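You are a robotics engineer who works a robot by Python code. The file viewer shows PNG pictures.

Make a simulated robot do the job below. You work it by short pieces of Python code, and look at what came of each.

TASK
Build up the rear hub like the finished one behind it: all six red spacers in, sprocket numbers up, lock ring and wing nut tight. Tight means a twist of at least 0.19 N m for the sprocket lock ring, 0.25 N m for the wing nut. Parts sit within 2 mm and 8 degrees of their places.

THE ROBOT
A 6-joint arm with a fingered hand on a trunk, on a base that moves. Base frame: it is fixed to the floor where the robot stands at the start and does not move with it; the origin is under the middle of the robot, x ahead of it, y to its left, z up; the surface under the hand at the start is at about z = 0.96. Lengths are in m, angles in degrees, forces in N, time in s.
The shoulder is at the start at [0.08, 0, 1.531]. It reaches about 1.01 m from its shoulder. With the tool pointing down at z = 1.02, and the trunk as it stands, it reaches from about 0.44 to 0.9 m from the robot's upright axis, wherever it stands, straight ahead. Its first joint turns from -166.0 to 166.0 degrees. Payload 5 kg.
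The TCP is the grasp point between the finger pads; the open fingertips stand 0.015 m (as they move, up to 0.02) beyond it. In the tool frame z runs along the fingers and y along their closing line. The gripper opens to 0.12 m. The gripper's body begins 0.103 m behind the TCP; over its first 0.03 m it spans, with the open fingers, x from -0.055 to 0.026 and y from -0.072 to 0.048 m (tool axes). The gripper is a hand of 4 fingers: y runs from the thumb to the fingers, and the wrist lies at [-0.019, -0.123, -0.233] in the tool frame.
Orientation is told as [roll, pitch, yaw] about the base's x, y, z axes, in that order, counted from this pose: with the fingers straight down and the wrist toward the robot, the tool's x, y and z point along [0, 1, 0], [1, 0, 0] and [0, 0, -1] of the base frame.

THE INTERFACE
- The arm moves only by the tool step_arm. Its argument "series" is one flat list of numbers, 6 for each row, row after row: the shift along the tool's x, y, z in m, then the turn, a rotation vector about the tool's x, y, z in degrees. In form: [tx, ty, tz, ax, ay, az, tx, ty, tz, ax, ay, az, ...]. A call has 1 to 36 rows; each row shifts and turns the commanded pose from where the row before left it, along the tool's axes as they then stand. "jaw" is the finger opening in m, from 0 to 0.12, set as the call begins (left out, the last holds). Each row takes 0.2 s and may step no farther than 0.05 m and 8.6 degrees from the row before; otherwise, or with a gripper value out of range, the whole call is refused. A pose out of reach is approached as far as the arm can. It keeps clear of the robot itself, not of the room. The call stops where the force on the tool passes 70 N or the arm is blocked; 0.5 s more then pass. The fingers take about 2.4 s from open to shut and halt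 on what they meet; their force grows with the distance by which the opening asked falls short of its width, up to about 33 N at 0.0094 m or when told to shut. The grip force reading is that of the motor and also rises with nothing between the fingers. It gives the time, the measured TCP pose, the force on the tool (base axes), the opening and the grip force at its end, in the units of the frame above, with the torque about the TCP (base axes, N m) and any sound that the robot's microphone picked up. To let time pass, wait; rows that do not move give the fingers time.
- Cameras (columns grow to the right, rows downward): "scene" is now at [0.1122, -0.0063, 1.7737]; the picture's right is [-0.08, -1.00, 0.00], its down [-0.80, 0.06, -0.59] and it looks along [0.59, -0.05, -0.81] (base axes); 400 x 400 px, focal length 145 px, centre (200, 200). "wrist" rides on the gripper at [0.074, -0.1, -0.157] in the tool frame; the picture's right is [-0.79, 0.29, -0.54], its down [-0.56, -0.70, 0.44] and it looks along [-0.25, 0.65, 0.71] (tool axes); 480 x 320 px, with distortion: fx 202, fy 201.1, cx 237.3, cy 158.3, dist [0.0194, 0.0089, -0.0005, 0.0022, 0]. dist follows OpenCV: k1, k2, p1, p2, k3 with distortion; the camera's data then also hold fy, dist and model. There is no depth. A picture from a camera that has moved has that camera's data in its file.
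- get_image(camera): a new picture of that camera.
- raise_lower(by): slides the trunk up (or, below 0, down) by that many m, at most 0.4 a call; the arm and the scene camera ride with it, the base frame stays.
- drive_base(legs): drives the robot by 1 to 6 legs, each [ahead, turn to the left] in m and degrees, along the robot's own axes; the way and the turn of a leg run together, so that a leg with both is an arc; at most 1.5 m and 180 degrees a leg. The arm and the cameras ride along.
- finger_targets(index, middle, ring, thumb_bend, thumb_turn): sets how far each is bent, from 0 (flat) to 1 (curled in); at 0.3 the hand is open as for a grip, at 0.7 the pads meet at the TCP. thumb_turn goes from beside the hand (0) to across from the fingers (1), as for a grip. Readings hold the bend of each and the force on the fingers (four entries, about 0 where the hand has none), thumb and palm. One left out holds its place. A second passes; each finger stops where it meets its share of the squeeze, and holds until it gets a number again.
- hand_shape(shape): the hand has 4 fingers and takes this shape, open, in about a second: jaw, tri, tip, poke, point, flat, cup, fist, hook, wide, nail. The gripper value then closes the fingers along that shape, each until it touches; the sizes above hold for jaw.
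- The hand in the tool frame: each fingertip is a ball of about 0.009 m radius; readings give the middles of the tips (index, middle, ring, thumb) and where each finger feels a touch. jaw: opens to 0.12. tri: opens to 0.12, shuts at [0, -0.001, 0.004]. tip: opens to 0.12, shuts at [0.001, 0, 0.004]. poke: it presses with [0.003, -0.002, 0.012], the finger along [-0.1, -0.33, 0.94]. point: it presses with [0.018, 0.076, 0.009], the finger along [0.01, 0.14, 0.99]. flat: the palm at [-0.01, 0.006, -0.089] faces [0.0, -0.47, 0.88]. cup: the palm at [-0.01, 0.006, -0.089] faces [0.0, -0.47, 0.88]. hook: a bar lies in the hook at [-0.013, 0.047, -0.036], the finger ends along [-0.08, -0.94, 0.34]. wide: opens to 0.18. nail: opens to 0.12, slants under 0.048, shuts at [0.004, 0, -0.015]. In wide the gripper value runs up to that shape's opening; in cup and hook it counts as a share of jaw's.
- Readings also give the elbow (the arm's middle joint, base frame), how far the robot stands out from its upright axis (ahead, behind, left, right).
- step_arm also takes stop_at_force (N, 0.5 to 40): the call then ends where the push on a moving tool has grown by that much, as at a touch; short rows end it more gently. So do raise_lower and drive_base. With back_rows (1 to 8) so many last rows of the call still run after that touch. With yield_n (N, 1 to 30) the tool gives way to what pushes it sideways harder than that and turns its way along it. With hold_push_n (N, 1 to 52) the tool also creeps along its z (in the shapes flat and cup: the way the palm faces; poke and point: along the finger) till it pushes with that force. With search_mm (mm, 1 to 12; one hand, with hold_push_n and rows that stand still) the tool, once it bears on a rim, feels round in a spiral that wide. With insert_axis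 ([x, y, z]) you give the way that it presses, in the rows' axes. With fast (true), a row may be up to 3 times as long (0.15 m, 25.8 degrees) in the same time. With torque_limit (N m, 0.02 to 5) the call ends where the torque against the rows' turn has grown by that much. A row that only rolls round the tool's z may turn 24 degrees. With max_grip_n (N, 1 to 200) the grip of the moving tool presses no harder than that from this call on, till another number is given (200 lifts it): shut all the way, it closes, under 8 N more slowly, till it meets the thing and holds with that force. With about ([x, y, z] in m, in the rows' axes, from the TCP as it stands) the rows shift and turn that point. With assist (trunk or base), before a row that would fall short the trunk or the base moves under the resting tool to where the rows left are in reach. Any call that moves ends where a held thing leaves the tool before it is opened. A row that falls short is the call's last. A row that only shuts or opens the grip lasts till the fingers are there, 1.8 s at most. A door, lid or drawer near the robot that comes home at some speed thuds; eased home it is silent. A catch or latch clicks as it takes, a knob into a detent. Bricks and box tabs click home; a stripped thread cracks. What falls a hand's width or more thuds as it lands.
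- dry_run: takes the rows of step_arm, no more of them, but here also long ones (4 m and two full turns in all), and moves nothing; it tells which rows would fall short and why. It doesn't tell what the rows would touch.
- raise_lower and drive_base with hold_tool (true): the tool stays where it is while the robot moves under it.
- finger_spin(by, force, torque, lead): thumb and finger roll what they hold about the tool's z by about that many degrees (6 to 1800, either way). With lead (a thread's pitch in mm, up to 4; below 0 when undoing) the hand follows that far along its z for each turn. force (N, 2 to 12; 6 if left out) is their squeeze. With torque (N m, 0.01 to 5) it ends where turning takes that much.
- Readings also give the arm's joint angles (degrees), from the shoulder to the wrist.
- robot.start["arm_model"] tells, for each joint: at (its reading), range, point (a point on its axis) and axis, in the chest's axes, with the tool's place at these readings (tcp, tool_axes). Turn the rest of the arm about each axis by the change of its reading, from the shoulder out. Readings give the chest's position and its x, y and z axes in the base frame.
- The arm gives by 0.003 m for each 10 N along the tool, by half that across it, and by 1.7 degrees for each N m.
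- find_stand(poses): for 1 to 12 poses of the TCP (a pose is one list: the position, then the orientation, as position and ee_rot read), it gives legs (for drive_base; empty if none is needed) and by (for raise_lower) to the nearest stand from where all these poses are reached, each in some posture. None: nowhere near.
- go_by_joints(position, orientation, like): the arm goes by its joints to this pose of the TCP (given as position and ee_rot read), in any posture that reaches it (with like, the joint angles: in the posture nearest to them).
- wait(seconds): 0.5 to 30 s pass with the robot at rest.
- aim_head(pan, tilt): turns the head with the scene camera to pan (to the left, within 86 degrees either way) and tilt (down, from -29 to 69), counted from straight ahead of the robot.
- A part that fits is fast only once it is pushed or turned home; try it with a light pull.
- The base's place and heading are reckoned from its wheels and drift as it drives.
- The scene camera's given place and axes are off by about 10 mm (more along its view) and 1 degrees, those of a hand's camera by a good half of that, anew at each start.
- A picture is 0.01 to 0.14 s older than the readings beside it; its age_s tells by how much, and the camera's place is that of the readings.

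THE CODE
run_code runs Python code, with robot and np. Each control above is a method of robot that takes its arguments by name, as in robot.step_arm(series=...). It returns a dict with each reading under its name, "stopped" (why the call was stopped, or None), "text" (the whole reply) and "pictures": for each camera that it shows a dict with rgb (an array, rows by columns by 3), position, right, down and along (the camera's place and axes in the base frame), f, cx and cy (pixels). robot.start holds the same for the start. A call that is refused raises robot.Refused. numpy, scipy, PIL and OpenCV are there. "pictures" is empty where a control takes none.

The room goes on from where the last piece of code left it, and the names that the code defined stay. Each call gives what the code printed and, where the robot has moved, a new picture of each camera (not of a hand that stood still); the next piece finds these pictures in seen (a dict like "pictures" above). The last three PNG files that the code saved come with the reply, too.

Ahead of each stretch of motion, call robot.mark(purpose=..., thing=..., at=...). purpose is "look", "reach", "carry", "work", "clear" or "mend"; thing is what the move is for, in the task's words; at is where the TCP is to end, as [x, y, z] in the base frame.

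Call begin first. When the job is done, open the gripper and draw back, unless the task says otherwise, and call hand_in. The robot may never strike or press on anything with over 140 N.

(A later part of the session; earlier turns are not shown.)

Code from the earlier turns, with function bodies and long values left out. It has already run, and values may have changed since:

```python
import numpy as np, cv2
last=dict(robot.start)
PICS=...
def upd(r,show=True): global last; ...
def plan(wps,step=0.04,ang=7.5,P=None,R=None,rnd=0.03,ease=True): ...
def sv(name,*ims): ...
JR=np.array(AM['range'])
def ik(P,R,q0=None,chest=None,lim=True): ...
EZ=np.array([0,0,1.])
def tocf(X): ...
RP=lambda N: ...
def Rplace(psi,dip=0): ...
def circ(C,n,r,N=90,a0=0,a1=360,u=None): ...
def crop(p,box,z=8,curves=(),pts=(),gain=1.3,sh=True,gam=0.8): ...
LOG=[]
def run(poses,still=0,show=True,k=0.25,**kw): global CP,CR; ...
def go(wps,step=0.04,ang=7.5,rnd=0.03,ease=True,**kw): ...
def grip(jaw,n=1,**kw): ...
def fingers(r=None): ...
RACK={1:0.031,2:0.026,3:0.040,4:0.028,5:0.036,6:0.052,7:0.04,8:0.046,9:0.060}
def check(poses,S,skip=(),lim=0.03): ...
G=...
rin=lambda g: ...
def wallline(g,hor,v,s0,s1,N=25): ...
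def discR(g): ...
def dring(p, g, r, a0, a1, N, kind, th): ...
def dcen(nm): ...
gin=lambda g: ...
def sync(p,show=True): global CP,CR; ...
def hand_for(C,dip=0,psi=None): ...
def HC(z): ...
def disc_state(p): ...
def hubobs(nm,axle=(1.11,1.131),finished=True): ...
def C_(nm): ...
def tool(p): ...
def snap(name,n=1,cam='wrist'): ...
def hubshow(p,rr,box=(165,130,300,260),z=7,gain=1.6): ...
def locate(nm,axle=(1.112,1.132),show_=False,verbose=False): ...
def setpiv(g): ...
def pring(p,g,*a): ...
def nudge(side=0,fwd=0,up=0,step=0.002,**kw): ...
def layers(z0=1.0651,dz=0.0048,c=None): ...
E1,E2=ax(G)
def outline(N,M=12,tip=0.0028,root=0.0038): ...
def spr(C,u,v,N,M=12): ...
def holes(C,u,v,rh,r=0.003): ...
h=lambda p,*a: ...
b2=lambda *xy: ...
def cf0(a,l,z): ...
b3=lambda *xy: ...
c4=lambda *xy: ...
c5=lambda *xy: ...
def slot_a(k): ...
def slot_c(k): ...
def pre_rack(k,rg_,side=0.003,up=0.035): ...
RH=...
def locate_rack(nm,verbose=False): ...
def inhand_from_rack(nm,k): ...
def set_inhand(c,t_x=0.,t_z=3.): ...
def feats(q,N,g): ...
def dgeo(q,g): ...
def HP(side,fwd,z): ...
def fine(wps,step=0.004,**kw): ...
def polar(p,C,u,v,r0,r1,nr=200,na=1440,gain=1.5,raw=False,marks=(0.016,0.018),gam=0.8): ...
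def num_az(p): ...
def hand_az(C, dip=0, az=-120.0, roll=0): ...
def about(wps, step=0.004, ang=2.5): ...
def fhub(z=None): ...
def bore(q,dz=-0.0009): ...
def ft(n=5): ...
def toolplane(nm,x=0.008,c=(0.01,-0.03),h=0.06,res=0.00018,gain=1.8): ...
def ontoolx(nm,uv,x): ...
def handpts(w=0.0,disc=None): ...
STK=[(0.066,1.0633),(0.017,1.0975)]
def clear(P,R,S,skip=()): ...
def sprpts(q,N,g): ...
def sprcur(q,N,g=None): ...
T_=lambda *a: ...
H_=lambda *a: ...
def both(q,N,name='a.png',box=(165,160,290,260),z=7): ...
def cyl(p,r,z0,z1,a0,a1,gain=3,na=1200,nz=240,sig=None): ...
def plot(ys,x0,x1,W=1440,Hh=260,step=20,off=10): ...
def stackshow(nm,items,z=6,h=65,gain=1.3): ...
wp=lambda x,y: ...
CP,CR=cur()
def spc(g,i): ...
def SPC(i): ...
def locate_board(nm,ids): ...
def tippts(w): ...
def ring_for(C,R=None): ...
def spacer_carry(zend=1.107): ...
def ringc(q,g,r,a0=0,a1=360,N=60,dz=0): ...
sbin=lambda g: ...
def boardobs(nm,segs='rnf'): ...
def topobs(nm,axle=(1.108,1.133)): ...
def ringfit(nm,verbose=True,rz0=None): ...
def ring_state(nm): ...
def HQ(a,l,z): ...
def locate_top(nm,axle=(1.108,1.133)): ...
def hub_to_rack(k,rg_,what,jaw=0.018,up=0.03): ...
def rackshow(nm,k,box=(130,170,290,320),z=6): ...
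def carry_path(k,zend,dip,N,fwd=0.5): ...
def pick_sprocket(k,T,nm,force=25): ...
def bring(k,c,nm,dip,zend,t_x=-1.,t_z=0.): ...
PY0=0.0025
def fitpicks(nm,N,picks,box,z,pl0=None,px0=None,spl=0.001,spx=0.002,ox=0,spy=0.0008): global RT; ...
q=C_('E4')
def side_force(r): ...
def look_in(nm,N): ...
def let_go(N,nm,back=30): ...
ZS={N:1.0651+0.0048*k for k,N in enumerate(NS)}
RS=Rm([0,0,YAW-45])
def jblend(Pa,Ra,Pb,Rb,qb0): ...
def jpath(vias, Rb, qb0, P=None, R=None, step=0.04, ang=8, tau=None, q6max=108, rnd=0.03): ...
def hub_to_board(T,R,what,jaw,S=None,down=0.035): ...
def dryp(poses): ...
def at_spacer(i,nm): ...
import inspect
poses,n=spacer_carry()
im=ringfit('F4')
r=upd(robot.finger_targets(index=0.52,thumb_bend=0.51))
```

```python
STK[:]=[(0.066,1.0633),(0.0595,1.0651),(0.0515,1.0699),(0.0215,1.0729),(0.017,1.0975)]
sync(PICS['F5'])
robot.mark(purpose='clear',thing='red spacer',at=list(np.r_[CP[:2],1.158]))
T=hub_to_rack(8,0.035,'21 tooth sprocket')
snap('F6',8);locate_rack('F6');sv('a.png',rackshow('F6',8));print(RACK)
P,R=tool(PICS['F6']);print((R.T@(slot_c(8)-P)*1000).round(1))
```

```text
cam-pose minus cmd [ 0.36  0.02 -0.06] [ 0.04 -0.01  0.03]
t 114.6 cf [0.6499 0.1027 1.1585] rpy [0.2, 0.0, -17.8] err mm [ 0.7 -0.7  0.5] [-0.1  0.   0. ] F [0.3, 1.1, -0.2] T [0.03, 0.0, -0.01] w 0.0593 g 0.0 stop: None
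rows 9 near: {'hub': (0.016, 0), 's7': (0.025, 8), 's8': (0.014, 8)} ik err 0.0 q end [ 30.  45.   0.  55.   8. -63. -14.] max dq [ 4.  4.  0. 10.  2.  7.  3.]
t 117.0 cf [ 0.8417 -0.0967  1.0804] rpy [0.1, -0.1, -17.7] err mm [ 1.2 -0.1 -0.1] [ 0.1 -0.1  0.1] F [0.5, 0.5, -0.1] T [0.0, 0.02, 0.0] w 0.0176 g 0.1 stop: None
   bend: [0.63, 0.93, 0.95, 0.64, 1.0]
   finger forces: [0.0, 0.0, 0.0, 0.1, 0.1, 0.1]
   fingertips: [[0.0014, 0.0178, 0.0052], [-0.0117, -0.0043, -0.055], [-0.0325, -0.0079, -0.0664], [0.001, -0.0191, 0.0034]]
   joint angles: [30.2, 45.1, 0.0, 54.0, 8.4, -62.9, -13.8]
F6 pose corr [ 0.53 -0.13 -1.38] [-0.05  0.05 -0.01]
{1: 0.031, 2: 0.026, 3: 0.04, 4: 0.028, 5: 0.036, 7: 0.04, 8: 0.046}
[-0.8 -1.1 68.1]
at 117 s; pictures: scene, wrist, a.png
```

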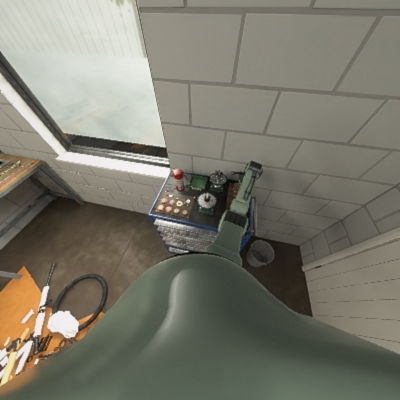

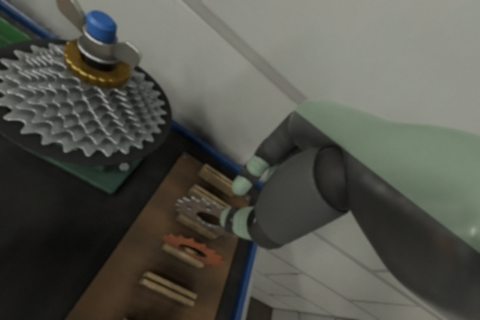

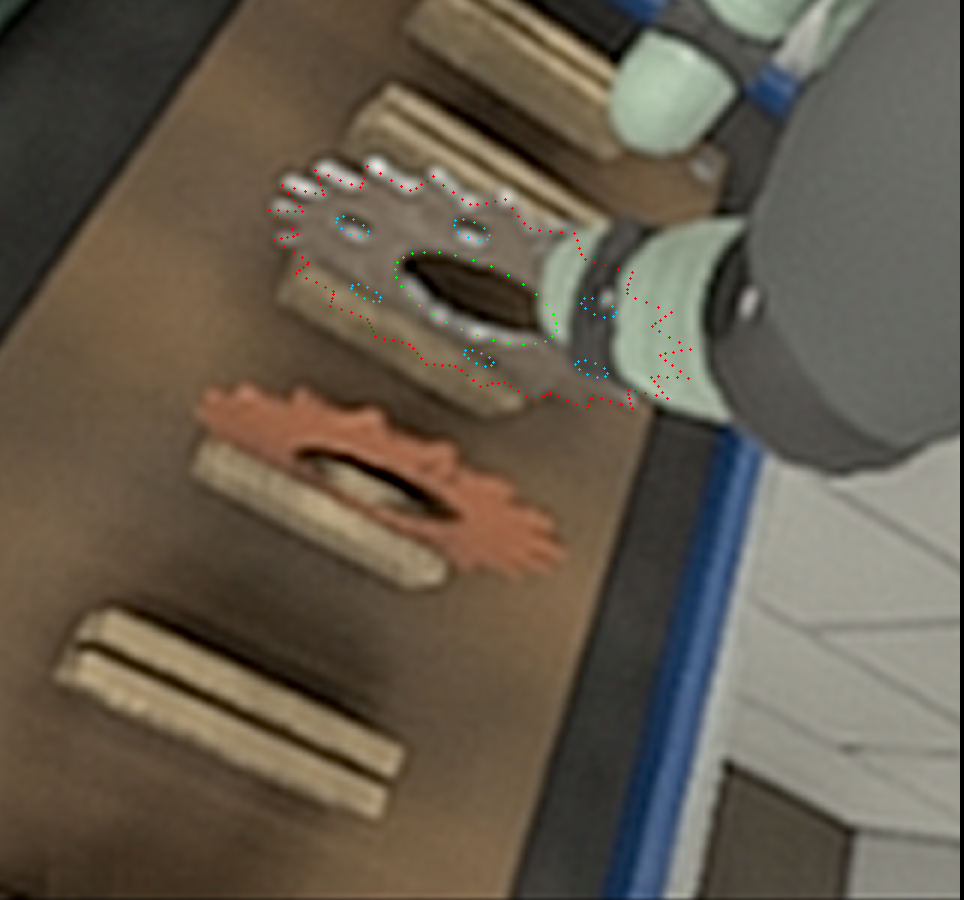

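```python
sync(PICS['F6'])
c=pick_sprocket(8,T-E1*0.001,'F7');sv('a.png',rackshow('F7',8,box=(150,140,310,290)))
```

```text
cam-pose minus cmd [ 0.86  0.42 -0.87] [-0.02 -0.04  0.02]
t 118.5 cf [ 0.841  -0.0975  1.0516] rpy [0.0, -0.1, -17.7] err mm [ 1.3 -0.9  1.1] [-0.  -0.1  0.1] F [-0.6, 0.5, -0.6] T [-0.05, 0.02, -0.03] w 0.0179 g 0.1 stop: None
t 120.2 cf [ 0.8397 -0.0972  1.0498] rpy [0.0, -0.1, -17.8] err mm [-0.1 -0.1 -1. ] [-0.  -0.1 -0. ] F [0.6, 0.6, 0.2] T [0.0, -0.04, -0.06] w 0.0 g 24.9 stop: None
   bend: [0.7, 0.98, 0.99, 0.7, 1.0]
   finger forces: [23.6, 0.0, 0.0, 0.1, 23.5, 0.1]
   fingertips: [[0.0029, 0.0073, 0.0052], [-0.012, -0.0042, -0.0639], [-0.0328, -0.0088, -0.0727], [0.0007, -0.0068, 0.0029]]
   touch: [[0.0032, 0.0016, 0.0042], -, -, [-0.0004, 0.0006, 0.0034]]
   joint angles: [30.2, 44.6, 0.0, 49.9, 8.8, -58.3, -14.6]
F7 pose corr [ 1.28  1.07 -1.29] [0.03 0.02 0.01]
disc centre in tool mm [-0.18  1.03 37.89]  by reading [ 0.2   0.69 38.3 ]
at 120 s; pictures: scene, wrist, a.png
```

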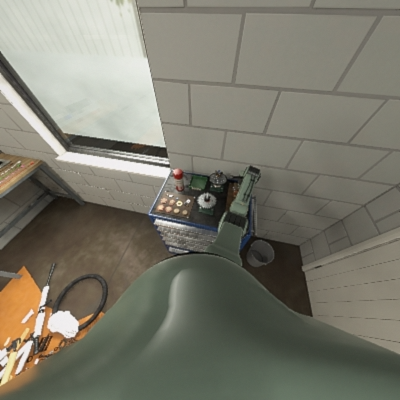

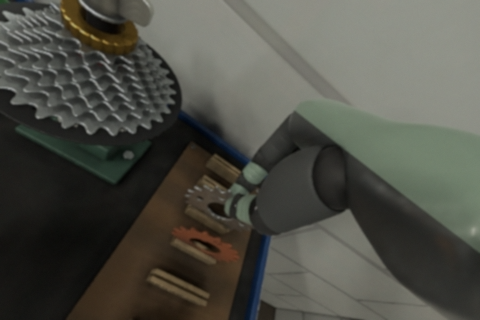

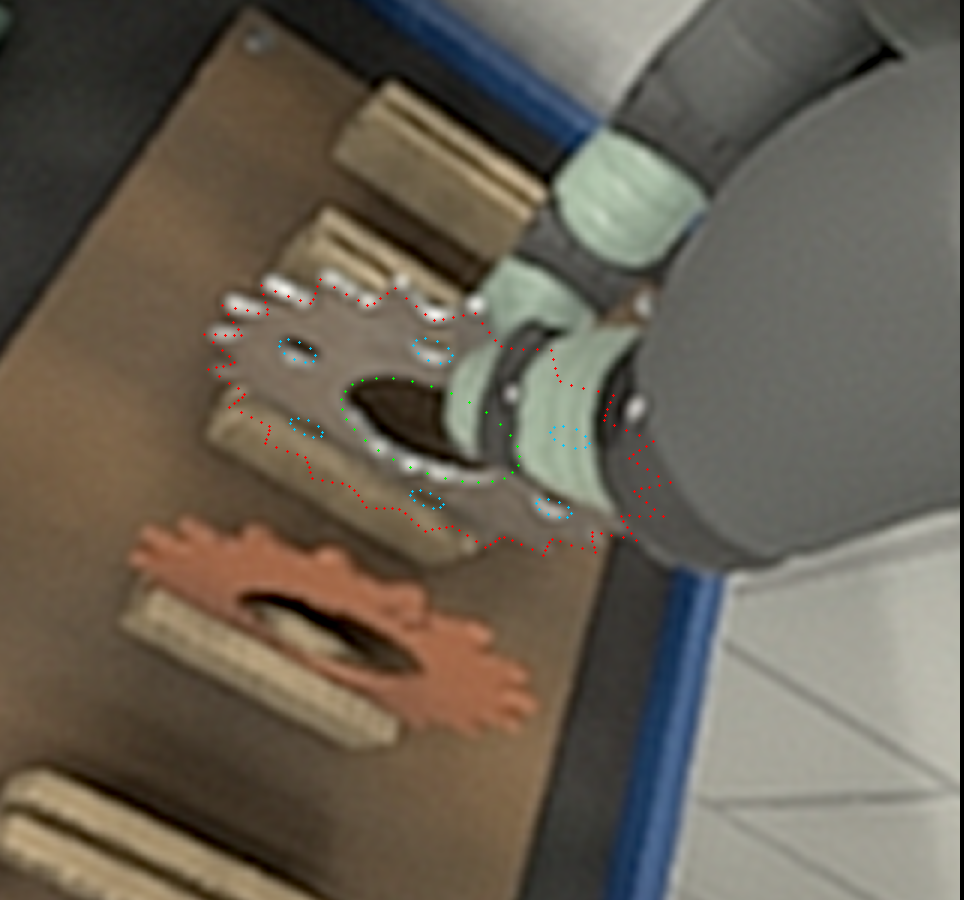

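```python
sync(PICS['F7'])
set_inhand(c,5.7,-14.);G['t_y']=2.
for z,d in((1.099,13),(1.0955,9),(1.092,8),(1.092,11),(1.094,11)):
    print(z,d,{k:round(v,4) for k,v in clear(*hand_az(HP(.2,-1.2,z),d),tippts(0)).items() if v<0.02})
bring(8,c,'F8',13,1.111,5.7,-14.)
```

```text
cam-pose minus cmd [-0.34  0.4  -1.38] [ 0.01 -0.05 -0.09]
1.099 13 {'hub': np.float64(0.0102), 'stack': np.float64(0.0102)}
1.0955 9 {'hub': np.float64(0.0097), 'stack': np.float64(0.0053)}
1.092 8 {'hub': np.float64(0.0077), 'stack': np.float64(0.0011)}
1.092 11 {'hub': np.float64(0.0078), 'stack': np.float64(0.0043)}
1.094 11 {'hub': np.float64(0.009), 'stack': np.float64(0.0059)}
rows 21 near: {'table': (0.025, 0), 'hub': (0.017, 16), 's7': (0.019, 0)} ik err 16.3 q end [  32.   21.    0.  105.   42. -115.  137.] max dq [1. 3. 0. 4. 4. 6. 9.]
rows 4 near: {} ik err 5.8 q end [  31.   20.    0.   98.   39. -112.  132.] max dq [0. 1. 0. 2. 1. 2. 2.]
t 123.9 cf [0.7192 0.0019 1.1894] rpy [17.1, 49.4, -86.2] err mm [ 60.5 -92.9  68.9] [-30.5 -10.8  41.7] F [-0.7, 0.8, -0.8] T [0.04, -0.03, -0.02] w 0.0 g 25.1 stop: None
   bend: [0.7, 1.0, 1.0, 0.7, 1.0]
   finger forces: [23.2, 0.1, 0.0, 0.0, 22.8, 0.0]
   fingertips: [[0.0029, 0.0073, 0.0052], [-0.012, -0.0026, -0.0697], [-0.0328, -0.0048, -0.0779], [-0.0006, -0.0066, 0.0029]]
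   touch: [[0.0018, 0.0019, 0.0042], -, -, [0.0, 0.0, 0.0038]]
   joint angles: [30.4, 41.3, 0.0, 80.6, 18.5, -115.3, 76.6]
F8 pose corr [ 1.1   0.65 -1.07] [-0.07 -0.02 -0.01]
disc centre off axis (side,fwd) mm [ 91.49 -25.12] z 1.1661 normal [ 36.7 -10.1]
number at -88.21413270007477
at 124 s; pictures: scene, wrist, a.png
```

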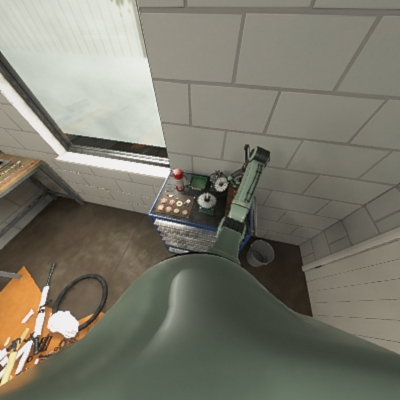

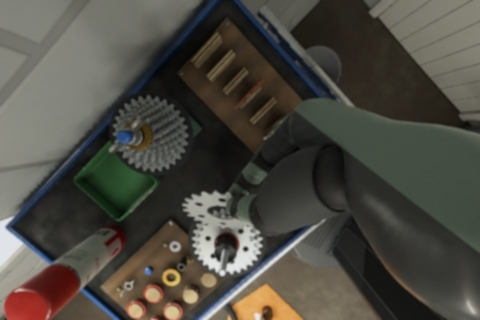

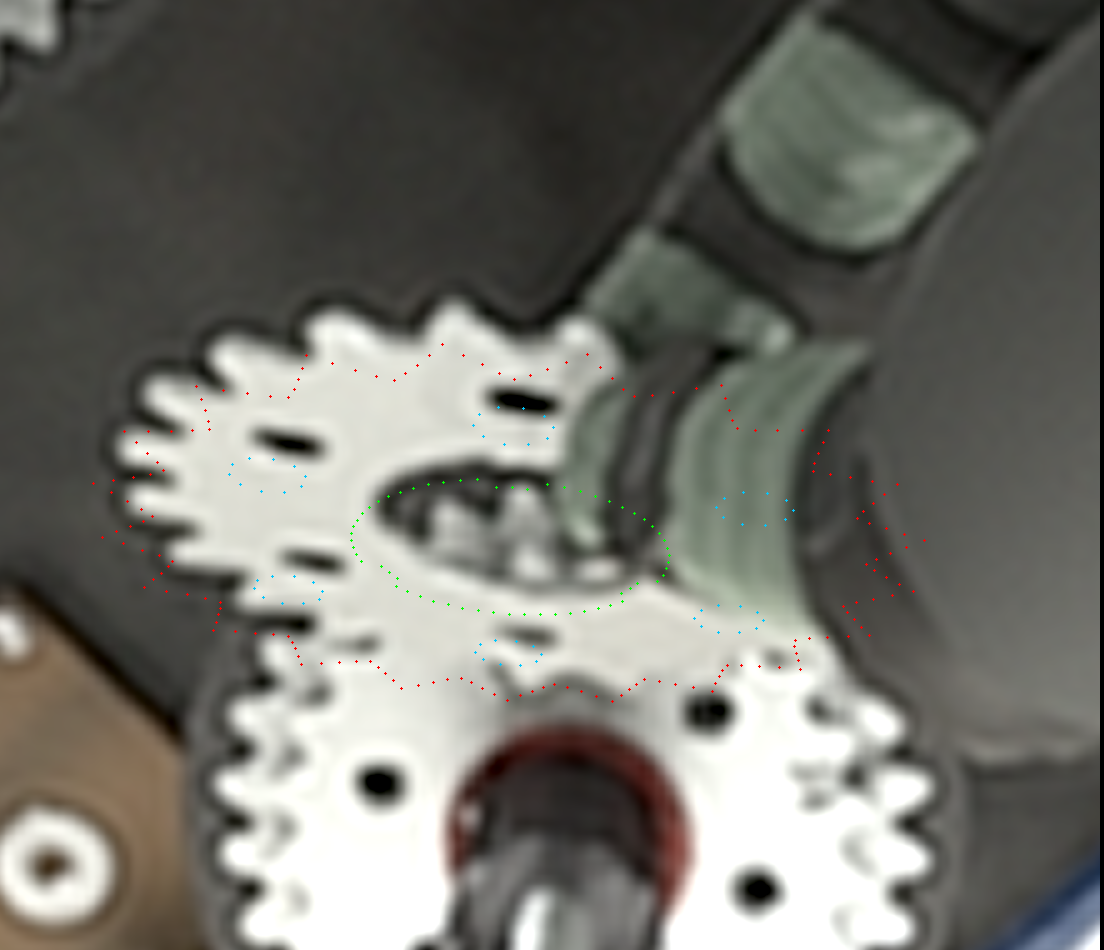

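```python
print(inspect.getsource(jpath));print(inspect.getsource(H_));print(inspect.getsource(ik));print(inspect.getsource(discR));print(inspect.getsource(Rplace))
fitpicks('F8',21,H_((522,402),(289,442),(315,561),(530,635))+T_((455,300),(325,312),(218,343),(148,380),(120,437),(128,497),(172,555),(580,318)),(170,160),10,pl0=0.0349+0.0007,spl=0.0008)
q=C_('F8');sv('a.png',crop(q,(170,160,280,255),10,sprcur(q,21),gain=1.0));print(RH)
```

```text
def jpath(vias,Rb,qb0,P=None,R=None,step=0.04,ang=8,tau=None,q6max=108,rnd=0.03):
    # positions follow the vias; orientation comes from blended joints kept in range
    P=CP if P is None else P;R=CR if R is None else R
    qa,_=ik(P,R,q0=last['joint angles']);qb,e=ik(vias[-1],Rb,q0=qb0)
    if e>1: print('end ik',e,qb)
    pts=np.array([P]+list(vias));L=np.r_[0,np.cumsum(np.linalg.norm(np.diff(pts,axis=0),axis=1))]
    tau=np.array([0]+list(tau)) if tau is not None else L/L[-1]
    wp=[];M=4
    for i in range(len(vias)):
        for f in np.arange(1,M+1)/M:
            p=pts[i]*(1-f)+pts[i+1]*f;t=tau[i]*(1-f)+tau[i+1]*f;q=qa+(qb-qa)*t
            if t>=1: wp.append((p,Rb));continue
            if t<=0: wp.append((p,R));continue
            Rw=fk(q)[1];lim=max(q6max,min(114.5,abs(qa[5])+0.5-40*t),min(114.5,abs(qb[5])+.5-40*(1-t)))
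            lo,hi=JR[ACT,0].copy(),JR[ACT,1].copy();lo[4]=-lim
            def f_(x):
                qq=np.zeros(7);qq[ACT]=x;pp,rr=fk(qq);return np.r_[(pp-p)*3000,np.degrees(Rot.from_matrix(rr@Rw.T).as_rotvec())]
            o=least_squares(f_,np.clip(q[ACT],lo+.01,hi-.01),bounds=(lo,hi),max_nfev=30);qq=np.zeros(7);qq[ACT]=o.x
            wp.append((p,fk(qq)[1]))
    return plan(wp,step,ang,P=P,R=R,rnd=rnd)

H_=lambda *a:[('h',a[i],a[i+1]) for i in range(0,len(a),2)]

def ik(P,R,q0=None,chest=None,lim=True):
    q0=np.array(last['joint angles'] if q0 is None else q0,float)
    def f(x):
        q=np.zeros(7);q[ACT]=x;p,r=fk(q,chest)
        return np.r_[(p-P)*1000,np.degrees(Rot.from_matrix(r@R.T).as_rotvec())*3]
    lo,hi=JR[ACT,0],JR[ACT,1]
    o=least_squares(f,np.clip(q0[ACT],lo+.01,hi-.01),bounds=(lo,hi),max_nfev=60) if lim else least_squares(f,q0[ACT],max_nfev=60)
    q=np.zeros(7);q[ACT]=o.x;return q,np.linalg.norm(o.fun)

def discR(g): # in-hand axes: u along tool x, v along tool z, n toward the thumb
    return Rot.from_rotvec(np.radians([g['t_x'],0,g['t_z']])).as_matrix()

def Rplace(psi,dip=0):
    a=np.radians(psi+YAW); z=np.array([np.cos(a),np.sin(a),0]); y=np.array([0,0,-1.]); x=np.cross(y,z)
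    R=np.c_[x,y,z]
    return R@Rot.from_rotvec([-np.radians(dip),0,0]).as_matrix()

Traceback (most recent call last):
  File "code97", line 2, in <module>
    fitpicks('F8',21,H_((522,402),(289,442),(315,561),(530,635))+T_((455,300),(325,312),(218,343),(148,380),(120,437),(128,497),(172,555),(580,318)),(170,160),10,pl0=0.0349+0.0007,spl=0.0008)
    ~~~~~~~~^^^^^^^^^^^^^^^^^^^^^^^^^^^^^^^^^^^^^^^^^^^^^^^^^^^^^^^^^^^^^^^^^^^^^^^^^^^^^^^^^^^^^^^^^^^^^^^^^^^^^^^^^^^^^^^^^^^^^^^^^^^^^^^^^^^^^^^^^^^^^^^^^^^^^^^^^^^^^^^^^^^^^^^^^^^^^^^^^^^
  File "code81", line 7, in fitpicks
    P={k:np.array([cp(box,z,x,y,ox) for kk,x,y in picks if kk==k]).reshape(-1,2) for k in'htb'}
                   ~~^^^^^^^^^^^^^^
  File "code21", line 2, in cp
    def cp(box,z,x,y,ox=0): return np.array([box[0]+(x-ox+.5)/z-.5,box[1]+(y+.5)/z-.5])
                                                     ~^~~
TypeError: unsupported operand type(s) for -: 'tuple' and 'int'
at 124 s; pictures: none, as the robot has not moved
```

```python
print({k:round(float(G[k]),4) for k in('px','pl','py','t_x','t_z','t_y')},PY0)
fitpicks('F8',21,H_(522,402,289,442,315,561,530,635)+T_(455,300,325,312,218,343,148,380,120,437,128,497,172,555,580,318),(170,160),10,pl0=0.0349+0.0007,spl=0.0008)
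q=C_('F8');sv('a.png',crop(q,(170,160,280,255),10,sprcur(q,21),gain=1.0));print(RH)
```

```text
{'px': -0.0002, 'pl': 0.0349, 'py': 0.0008, 't_x': 5.7, 't_z': -14.0, 't_y': 0.0} 0.0025
{'px': -0.0015, 'pl': 0.0352, 'py': 0.0033, 't_x': 4.8382, 't_z': -10.6557, 't_y': 1.7159} tip 2.99 cost 4.9 res [ 0.3 -0.4 -0.4  0.2 -0.6  0.4 -0.2  0.5 -0.5  0.7 -0.7 -0.  -0.4 -0.4  0.   0.7  0.1  0.1  0.5 -0.5  0.3 -1.   1.7  0.2 -0.5 -0.7  1.   0.3  0.4]
{28: 0.0353, 24: 0.0319, 21: 0.0295, 18: 0.027}
at 124 s; pictures: a.png
```

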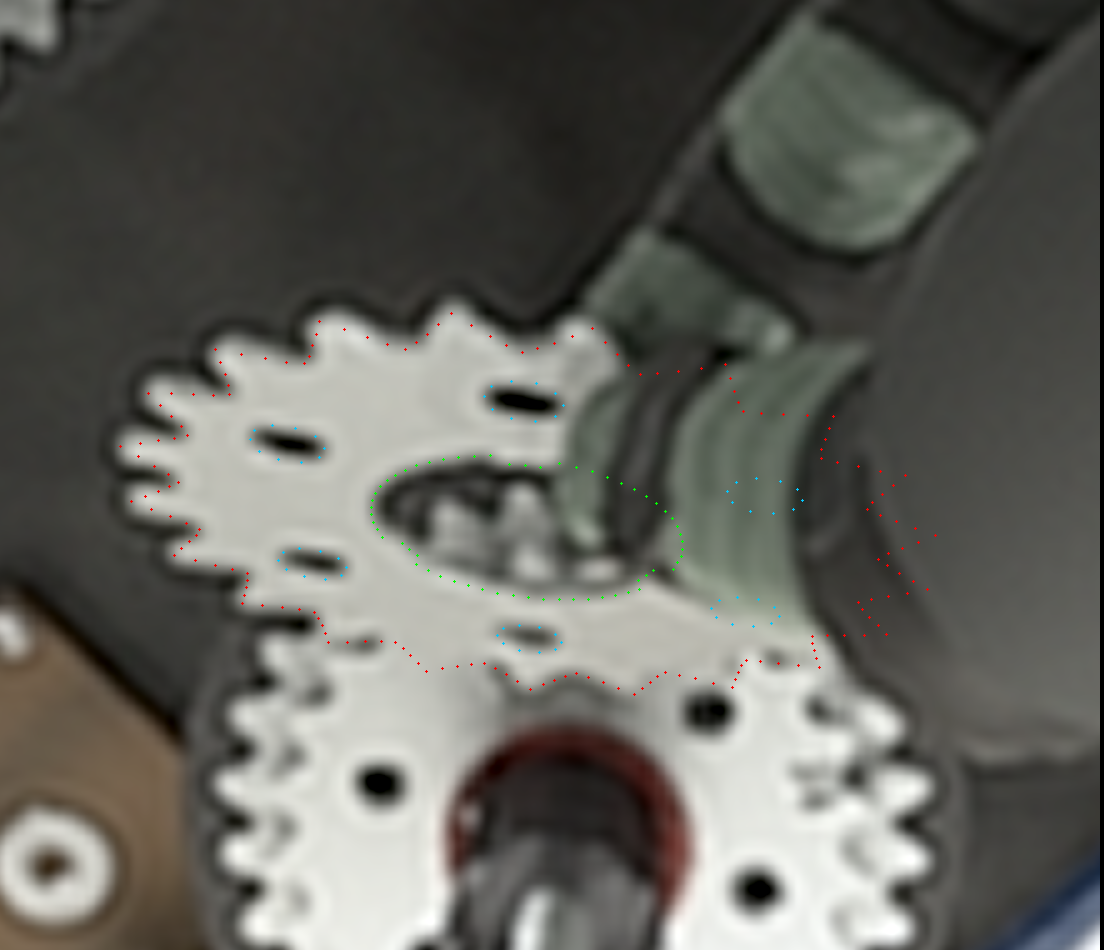

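```python
q0=[31,20,0,98,39,-110,132]
for z in(1.168,1.155,1.14,1.125,1.111,1.095):
    row=[]
    for dip in(8,13,18,24,30):
        q,e=ik(*hand_az(HP(0,.5,z),dip),q0=q0,lim=False);row.append((dip,round(q[5],1),round(q[6])))
    print(z,row)
print(JR)
disc_state(PICS['F8'])
```

```text
1.168 [(8, np.float64(-112.0), 135), (13, np.float64(-115.9), 137), (18, np.float64(-119.8), 138), (24, np.float64(-124.3), 140), (30, np.float64(-128.6), 140)]
1.155 [(8, np.float64(-110.6), 133), (13, np.float64(-114.4), 135), (18, np.float64(-118.2), 137), (24, np.float64(-122.7), 138), (30, np.float64(-126.9), 139)]
1.14 [(8, np.float64(-109.0), 131), (13, np.float64(-112.7), 134), (18, np.float64(-116.4), 135), (24, np.float64(-120.8), 137), (30, np.float64(-125.0), 138)]
1.125 [(8, np.float64(-107.3), 130), (13, np.float64(-110.9), 132), (18, np.float64(-114.6), 134), (24, np.float64(-118.9), 136), (30, np.float64(-123.0), 137)]
1.111 [(8, np.float64(-105.7), 128), (13, np.float64(-109.2), 131), (18, np.float64(-112.8), 133), (24, np.float64(-117.1), 135), (30, np.float64(-121.2), 136)]
1.095 [(8, np.float64(-103.8), 126), (13, np.float64(-107.3), 129), (18, np.float64(-110.8), 131), (24, np.float64(-115.0), 133), (30, np.float64(-119.0), 135)]
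[[-164.  164.]
 [ -66.  124.]
 [   0.    0.]
 [   2.  147.]
 [-164.  164.]
 [-115.  115.]
 [-172.  172.]]
disc centre off axis (side,fwd) mm [ 92.1  -26.87] z 1.1632 normal [ 34.9 -13. ]
at 124 s; pictures: none, as the robot has not moved
```

```python
sync(PICS['F8'])
def discS(N): return np.vstack([tippts(0),np.c_[circ([G['dx'],G['dy'],G['dz']],discR(G)[:,1],RP(N)+.003,24),np.full(24,.002)]])
def ikerr(poses):
    q=np.array(last['joint angles']);bad=0;mq=0
    for P,R in poses:
        q,e=ik(P,R,q);bad=max(bad,e);mq=max(mq,abs(q[5]))
    return bad,mq
P1,R1=hand_az(HP(0,.5,1.162),6)
poses=jpath([(CP+P1)/2+EZ*0.002,P1],R1,[31,20,0,98,39,-110,132],q6max=112)
n=len(poses)
poses+=plan([hand_az(HP(0,.5,1.135),9),hand_az(HP(0,.5,1.111),13)],0.02,8.0,P=P1,R=R1,rnd=0.002)
check(poses[:n],discS(21));check(poses[n:],tippts(0),lim=.01);print(ikerr(poses))
dryp(poses)
for P,R in poses: print(tocf(P+R@np.array([G['dx'],G['dy'],G['dz']])),end=' ')
```

```text
cam-pose minus cmd [ 45.52 -66.67  49.96] [-22.93  -8.15  31.11]
rows 9 near: {'hub': (0.015, 3)} ik err 0.0 q end [  34.   18.    0.  105.   46. -110.  133.] max dq [1. 4. 0. 5. 4. 2. 7.]
rows 4 near: {} ik err 0.0 q end [  31.   18.    0.  101.   38. -109.  131.] max dq [1. 0. 0. 1. 3. 0. 1.]
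(np.float64(2.2542000049265134e-11), np.float64(113.94929453952733))
every row is in reach
[0.7145 0.0389 1.1638] [0.7085 0.0476 1.1647] [0.7001 0.057  1.1653] [0.6912 0.0663 1.1657] [0.6821 0.0753 1.1654] [0.6729 0.084  1.1645] [0.6637 0.0925 1.1634] [0.6547 0.1006 1.1624] [0.6511 0.1037 1.162 ] [0.6512 0.1037 1.152 ] [0.6512 0.1037 1.1353] [0.6512 0.1037 1.1179] [0.6511 0.1037 1.111 ]
at 124 s; pictures: scene, wrist
```

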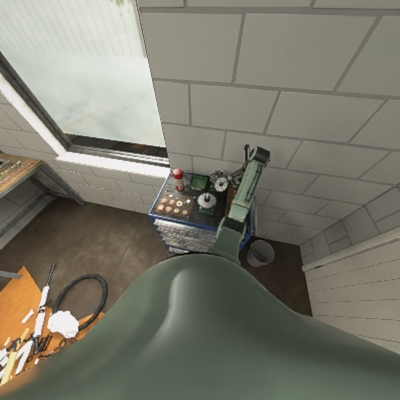

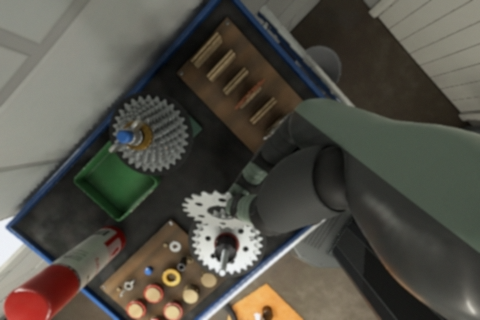

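```python
robot.mark(purpose='carry',thing='21 tooth sprocket',at=list(hand_az(HP(0,0,1.094),9)[0]))
r=run(poses[:n])
if np.linalg.norm(LOG[-1][0])<0.004 and np.linalg.norm(LOG[-1][1])<1.5:
    r=run(poses[n:]);fingers()
    snap('F9',12);locate('F9',axle=(1.117,1.133));disc_state(PICS['F9']);print('number at',num_az(PICS['F9']))
    q=C_('F9');sv('a.png',crop(q,(170,160,280,255),10,sprcur(q,21),gain=1.2))
```

```text
t 126.2 cf [0.6347 0.0707 1.1707] rpy [-44.3, 74.9, 175.8] err mm [ 1.2 -0.5  1.3] [ 0.  -0.1  0.2] F [-1.4, -0.2, -0.1] T [0.01, 0.01, 0.0] w 0.0 g 25.3 stop: None
t 127.4 cf [0.6341 0.0697 1.1246] rpy [-30.4, 69.6, -171.3] err mm [-0.5 -2.1  1.7] [ 0.1 -0.3 -0.1] F [0.0, 0.0, -1.1] T [-0.02, 0.0, 0.02] w 0.0 g 25.5 stop: None
   bend: [0.7, 1.0, 1.0, 0.7, 1.0]
   finger forces: [23.7, 0.0, 0.0, 0.1, 23.2, 0.1]
   fingertips: [[0.0029, 0.0073, 0.0052], [-0.012, -0.0026, -0.0697], [-0.0328, -0.0048, -0.0779], [-0.0006, -0.0066, 0.0029]]
   touch: [[0.0021, 0.0019, 0.0042], -, -, [0.0004, 0.0001, 0.0021]]
   joint angles: [31.6, 18.0, 0.0, 101.0, 38.6, -109.2, 130.4]
F9 pose corr [ 1.01 -1.59  0.09] [-0.05 -0.04 -0.05]
disc centre off axis (side,fwd) mm [-0.2   0.16] z 1.1119 normal [ -0.3 -12.6]
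number at -120.02755349780895
at 127 s; pictures: scene, wrist, a.png
```

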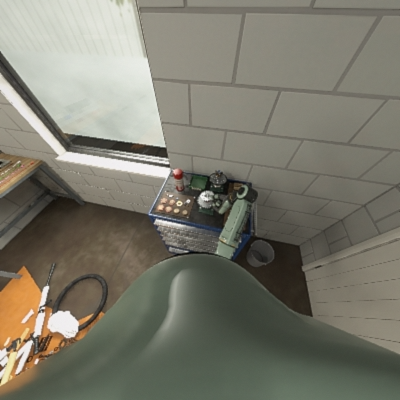

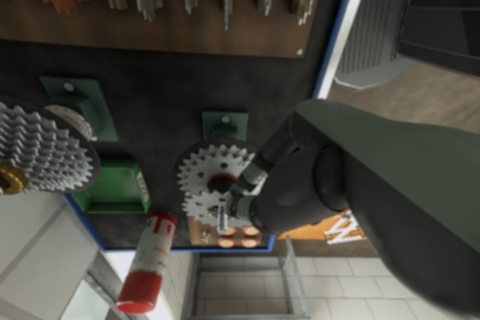

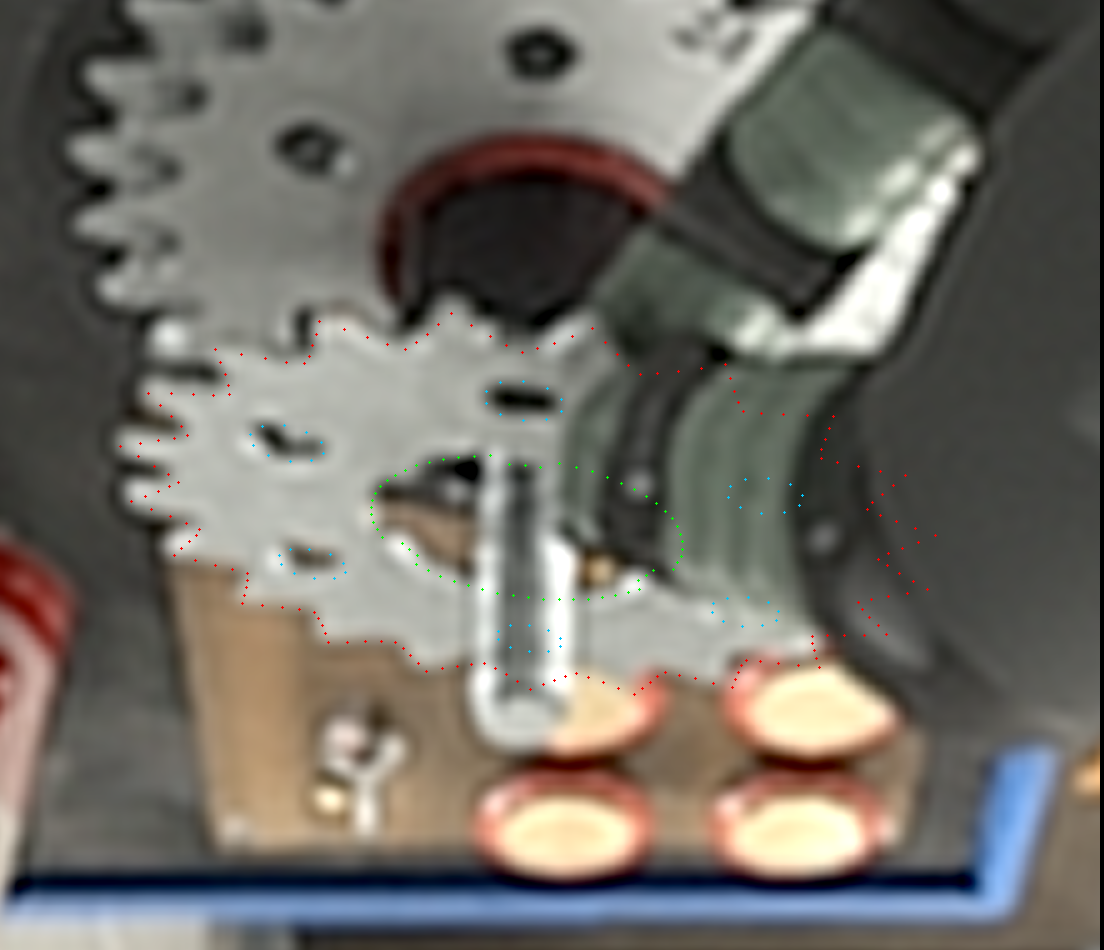

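```python
fitpicks('F9',21,H_(520,398,285,438,312,557)+T_(452,298,325,310,120,432,127,492,172,545,245,598,425,670,582,316),(170,160),10,pl0=0.0349+0.0007,spl=0.0008)
disc_state(PICS['F9'])
sync(PICS['F9'])
wp=[hand_az(HP(.2,1.8,1.103),13),hand_az(HP(.2,1.6,1.099),13),hand_az(HP(.2,-1.2,1.0985),13),hand_az(HP(.2,-1.5,1.0955),9),hand_az(HP(.2,-1.2,1.092),8)]
poses=about(wp,step=.0025,ang=2.5);check(poses,tippts(0),lim=.01)
r=run(poses,stop_at_force=5);fingers()
look_in('F10',21)
```

```text
{'px': -0.0013, 'pl': 0.0353, 'py': 0.0031, 't_x': 4.92, 't_z': -9.2141, 't_y': 1.9179} tip 2.87 cost 3.1 res [-0.   0.1 -0.   0.2 -0.4  1.  -0.5  0.4 -0.9 -0.6  0.2  0.   0.7 -0.4  0.3  0.1 -0.6 -0.4  0.  -0.2  1.1  0.3 -0.4  0.1  0.7  0.3  0.1]
disc centre off axis (side,fwd) mm [0.05 0.36] z 1.1122 normal [ -1.7 -12.5]
cam-pose minus cmd [-0.31  0.42  0.3 ] [ 0.08 -0.19  0.03]
rows 12 near: {'hub': (0.007, 5), 'stack': (0.002, 11)} ik err 0.0 q end [  33.   15.    0.   99.   42. -103.  125.] max dq [1. 1. 0. 1. 2. 2. 1.]
t 130.2 cf [0.6323 0.0685 1.0996] rpy [-34.8, 73.8, -175.3] err mm [-0.3 -1.  -0.9] [-0.1  0.3 -0.1] F [1.1, 1.0, -0.7] T [0.01, -0.04, -0.02] w 0.0 g 24.6 stop: None
   bend: [0.7, 1.0, 1.0, 0.7, 1.0]
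   finger forces: [23.4, 0.0, 0.0, 0.0, 23.7, 0.0]
   fingertips: [[0.0029, 0.0073, 0.0052], [-0.012, -0.0026, -0.0697], [-0.0328, -0.0048, -0.0779], [0.0003, -0.0072, 0.0033]]
   touch: [[0.0026, 0.0022, 0.0045], -, -, [0.0017, -0.0001, 0.0037]]
   joint angles: [33.3, 15.1, 0.0, 98.5, 41.4, -103.2, 125.2]
F10 pose corr [ 1.24 -1.04 -1.24] [-0.11 -0.02  0.01]
disc centre off axis (side,fwd) mm [-0.34 -1.69] z 1.0911 normal [-0.4 -8.2]
number at -120.0
at 130 s; pictures: scene, wrist, a.png
```

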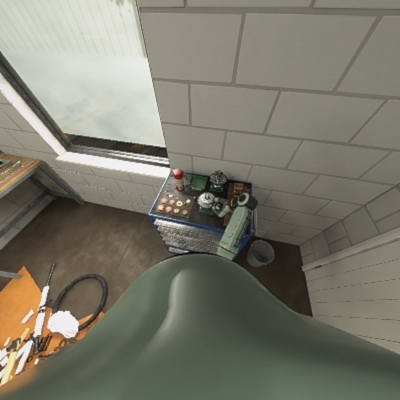

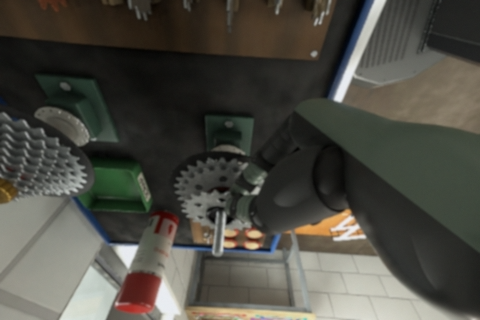

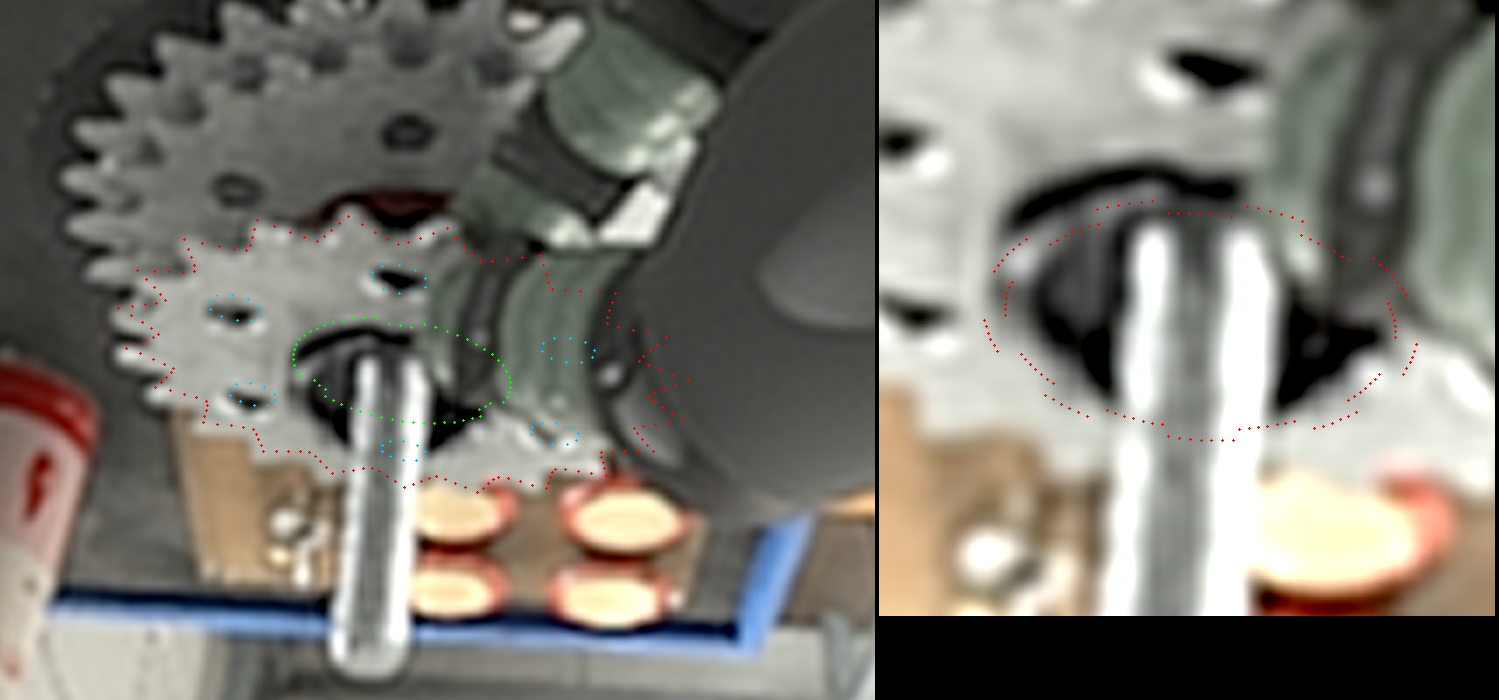

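```python
sync(PICS['F10'])
let_go(21,'F11')
sv('a.png',stackshow('F11',[(RP(21)+.0028,ZS[21]),(RP(24)+.0028,ZS[24])],z=7,h=60))
```

```text
cam-pose minus cmd [-0.63  0.36 -0.55] [-0.02  0.21 -0.04]
t 133.0 cf [0.6174 0.0426 1.1012] rpy [-34.8, 73.7, -175.2] err mm [ 0.5 -1.1 -0.6] [-0.1  0.1  0.1] F [0.8, -0.1, -0.5] T [0.0, 0.0, -0.06] w 0.0171 g 0.0 stop: None
F11 pose corr [ 0.29 -0.59 -0.35] [-0.09 -0.07  0.09]
at 133 s; pictures: scene, wrist, a.png
```

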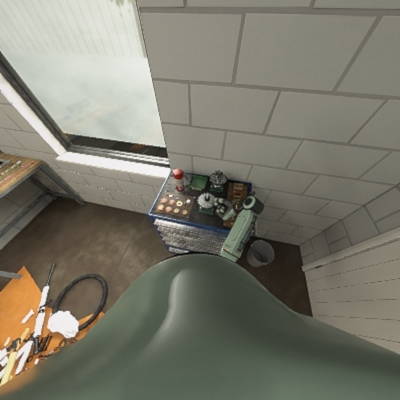

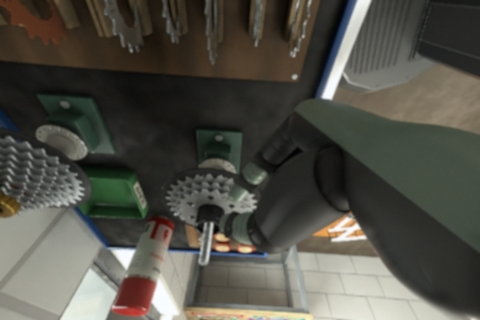

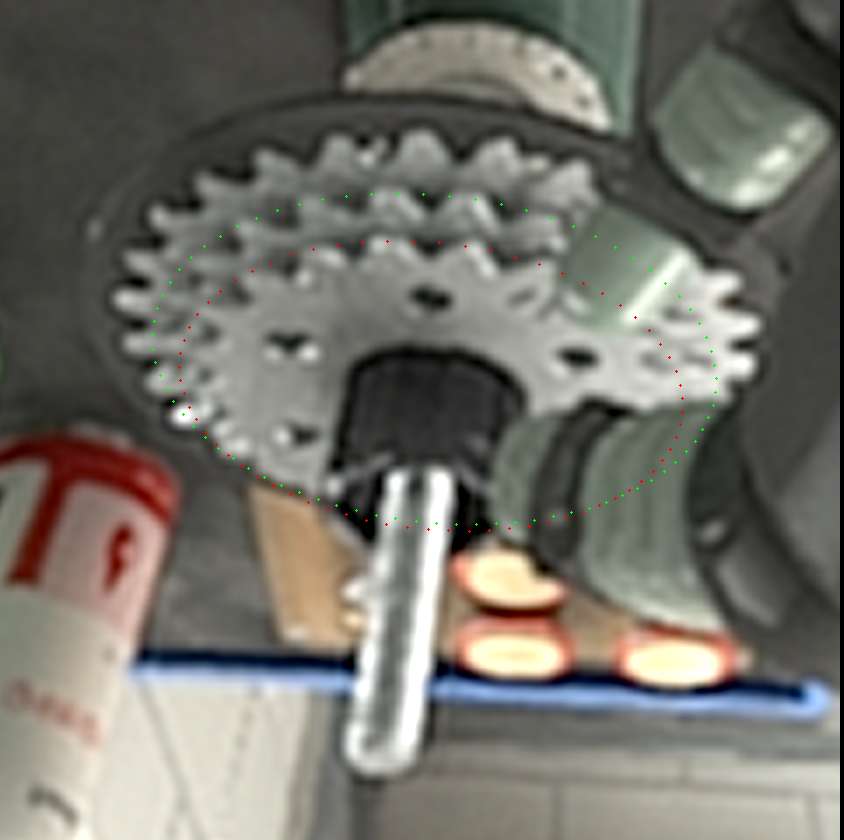

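```python
STK[:]=[(0.066,1.0633),(0.0595,1.0651),(0.0515,1.0699),(0.0455,1.0747),(0.017,1.0975)]
sync(PICS['F11'])
def to_spacer(i,nm):
    T=SPC(i)+EZ*0.005-RS[:,1]*0.001
    poses=hub_to_board(T,RS,'red spacer',0.056)
    if ikerr(poses)[0]>0.5 or not dryp(poses): print('NOT RUN');return
    r=run(poses[:-5],jaw=0.056)
    if np.linalg.norm(LOG[-1][0])>0.006: print('fell short');return
    r=run(poses[-5:],stop_at_force=4);fingers()
    return at_spacer(i,nm)
e=to_spacer(2,'G1')
```

```text
cam-pose minus cmd [-0.32 -0.27 -0.83] [-0.11  0.04 -0.07]
rows 17 near: {'stack': (0.011, 0)} ik err 0.0 q end [-27.  29.   0.  73. -38. -99.  83.] max dq [ 6.  4.  0. 11.  7.  5.  4.]
every row is in reach
t 136.8 cf [0.5806 0.3454 1.0354] rpy [0.3, 0.9, -63.7] err mm [-1.9 -2.3  2.9] [-0.1  0.   0.2] F [-0.9, -0.3, 1.3] T [-0.03, -0.05, 0.03] w 0.0547 g 0.1 stop: None
t 139.4 cf [0.5828 0.3531 0.9839] rpy [0.2, 0.2, -62.5] err mm [-0.3 -0.1  0.9] [ 0.3 -0.1  0.3] F [0.6, -0.7, 0.2] T [0.01, -0.02, -0.01] w 0.0547 g 0.1 stop: None
   bend: [0.51, 0.93, 0.95, 0.52, 1.0]
   finger forces: [0.0, 0.0, 0.0, 0.0, 0.0, 0.0]
   fingertips: [[0.0, 0.0374, 0.0053], [-0.0115, -0.0037, -0.0557], [-0.0331, -0.0083, -0.0655], [0.0001, -0.0376, 0.0041]]
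   joint angles: [-26.8, 28.3, 0.0, 68.1, -37.1, -94.5, 85.8]
G1 pose corr [-0.32  0.54 -1.23] [ 0.07  0.02 -0.03]
ring in tool [1.  3.1 5.1]
at 139 s; pictures: scene, wrist, a.png
```

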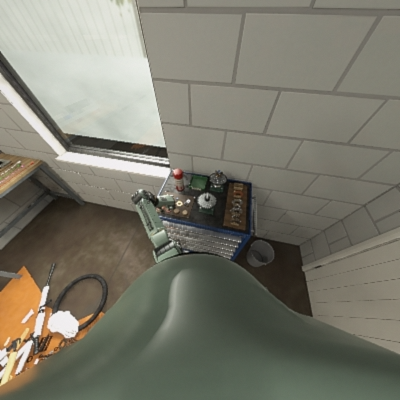

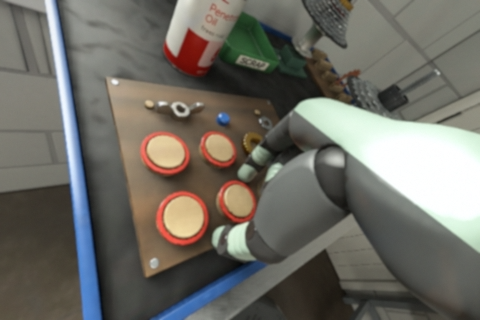

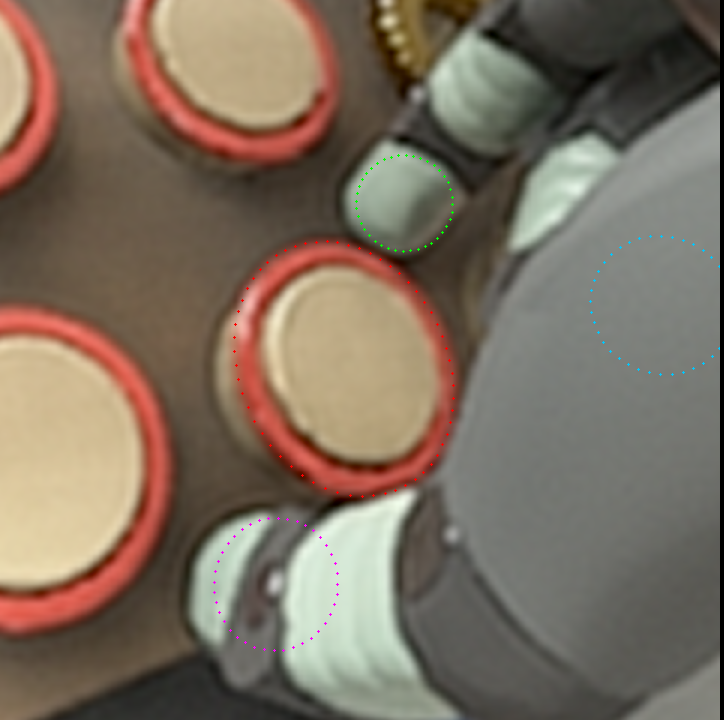

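```python
def take_spacer(nm0,e,nm):
    sync(PICS[nm0])
    r=grip(0.0,max_grip_n=10);fingers()
    if not 0.037<r['width']<0.044: print('bad grip');return
    G.update(rx=0.0,ry=0.002,rz=e[2],t_rx=0.,t_ry=0.)
    poses,n=spacer_carry()
    check(poses,tippts(0.04),skip=('board','table'))
    if ikerr(poses)[0]>0.5: print('NOT RUN');return
    robot.mark(purpose='carry',thing='red spacer',at=list(ring_for(HC(1.095))[0]))
    r=run(poses);fingers()
    snap(nm,10);locate_top(nm);im=ringfit(nm);ring_state(nm);print({k:round(float(G[k]),4) for k in('rx','ry','rz','t_rx','t_ry')});sv('a.png',im)
take_spacer('G1',e,'G2')
```

```text
cam-pose minus cmd [-1.81  1.39 -0.17] [ 0.13 -0.21  0.16]
t 140.9 cf [0.5827 0.353  0.9839] rpy [0.2, 0.2, -62.5] err mm [ 1.5 -1.6  0.8] [0.1 0.1 0.1] F [-0.2, 0.0, 0.6] T [-0.02, -0.03, 0.01] w 0.037 g 10.4 stop: None
   bend: [0.57, 0.97, 0.98, 0.58, 1.0]
   finger forces: [9.4, 0.1, 0.1, 0.1, 9.1, 0.1]
   fingertips: [[0.0013, 0.028, 0.0043], [-0.0117, -0.0035, -0.063], [-0.0331, -0.0074, -0.0712], [0.0002, -0.0269, 0.0033]]
   touch: [[0.0002, 0.0215, 0.0047], -, -, [-0.0013, -0.0205, 0.0022]]
   joint angles: [-26.8, 28.3, 0.0, 68.1, -37.1, -94.5, 85.8]
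bad grip
at 141 s; pictures: scene, wrist
```

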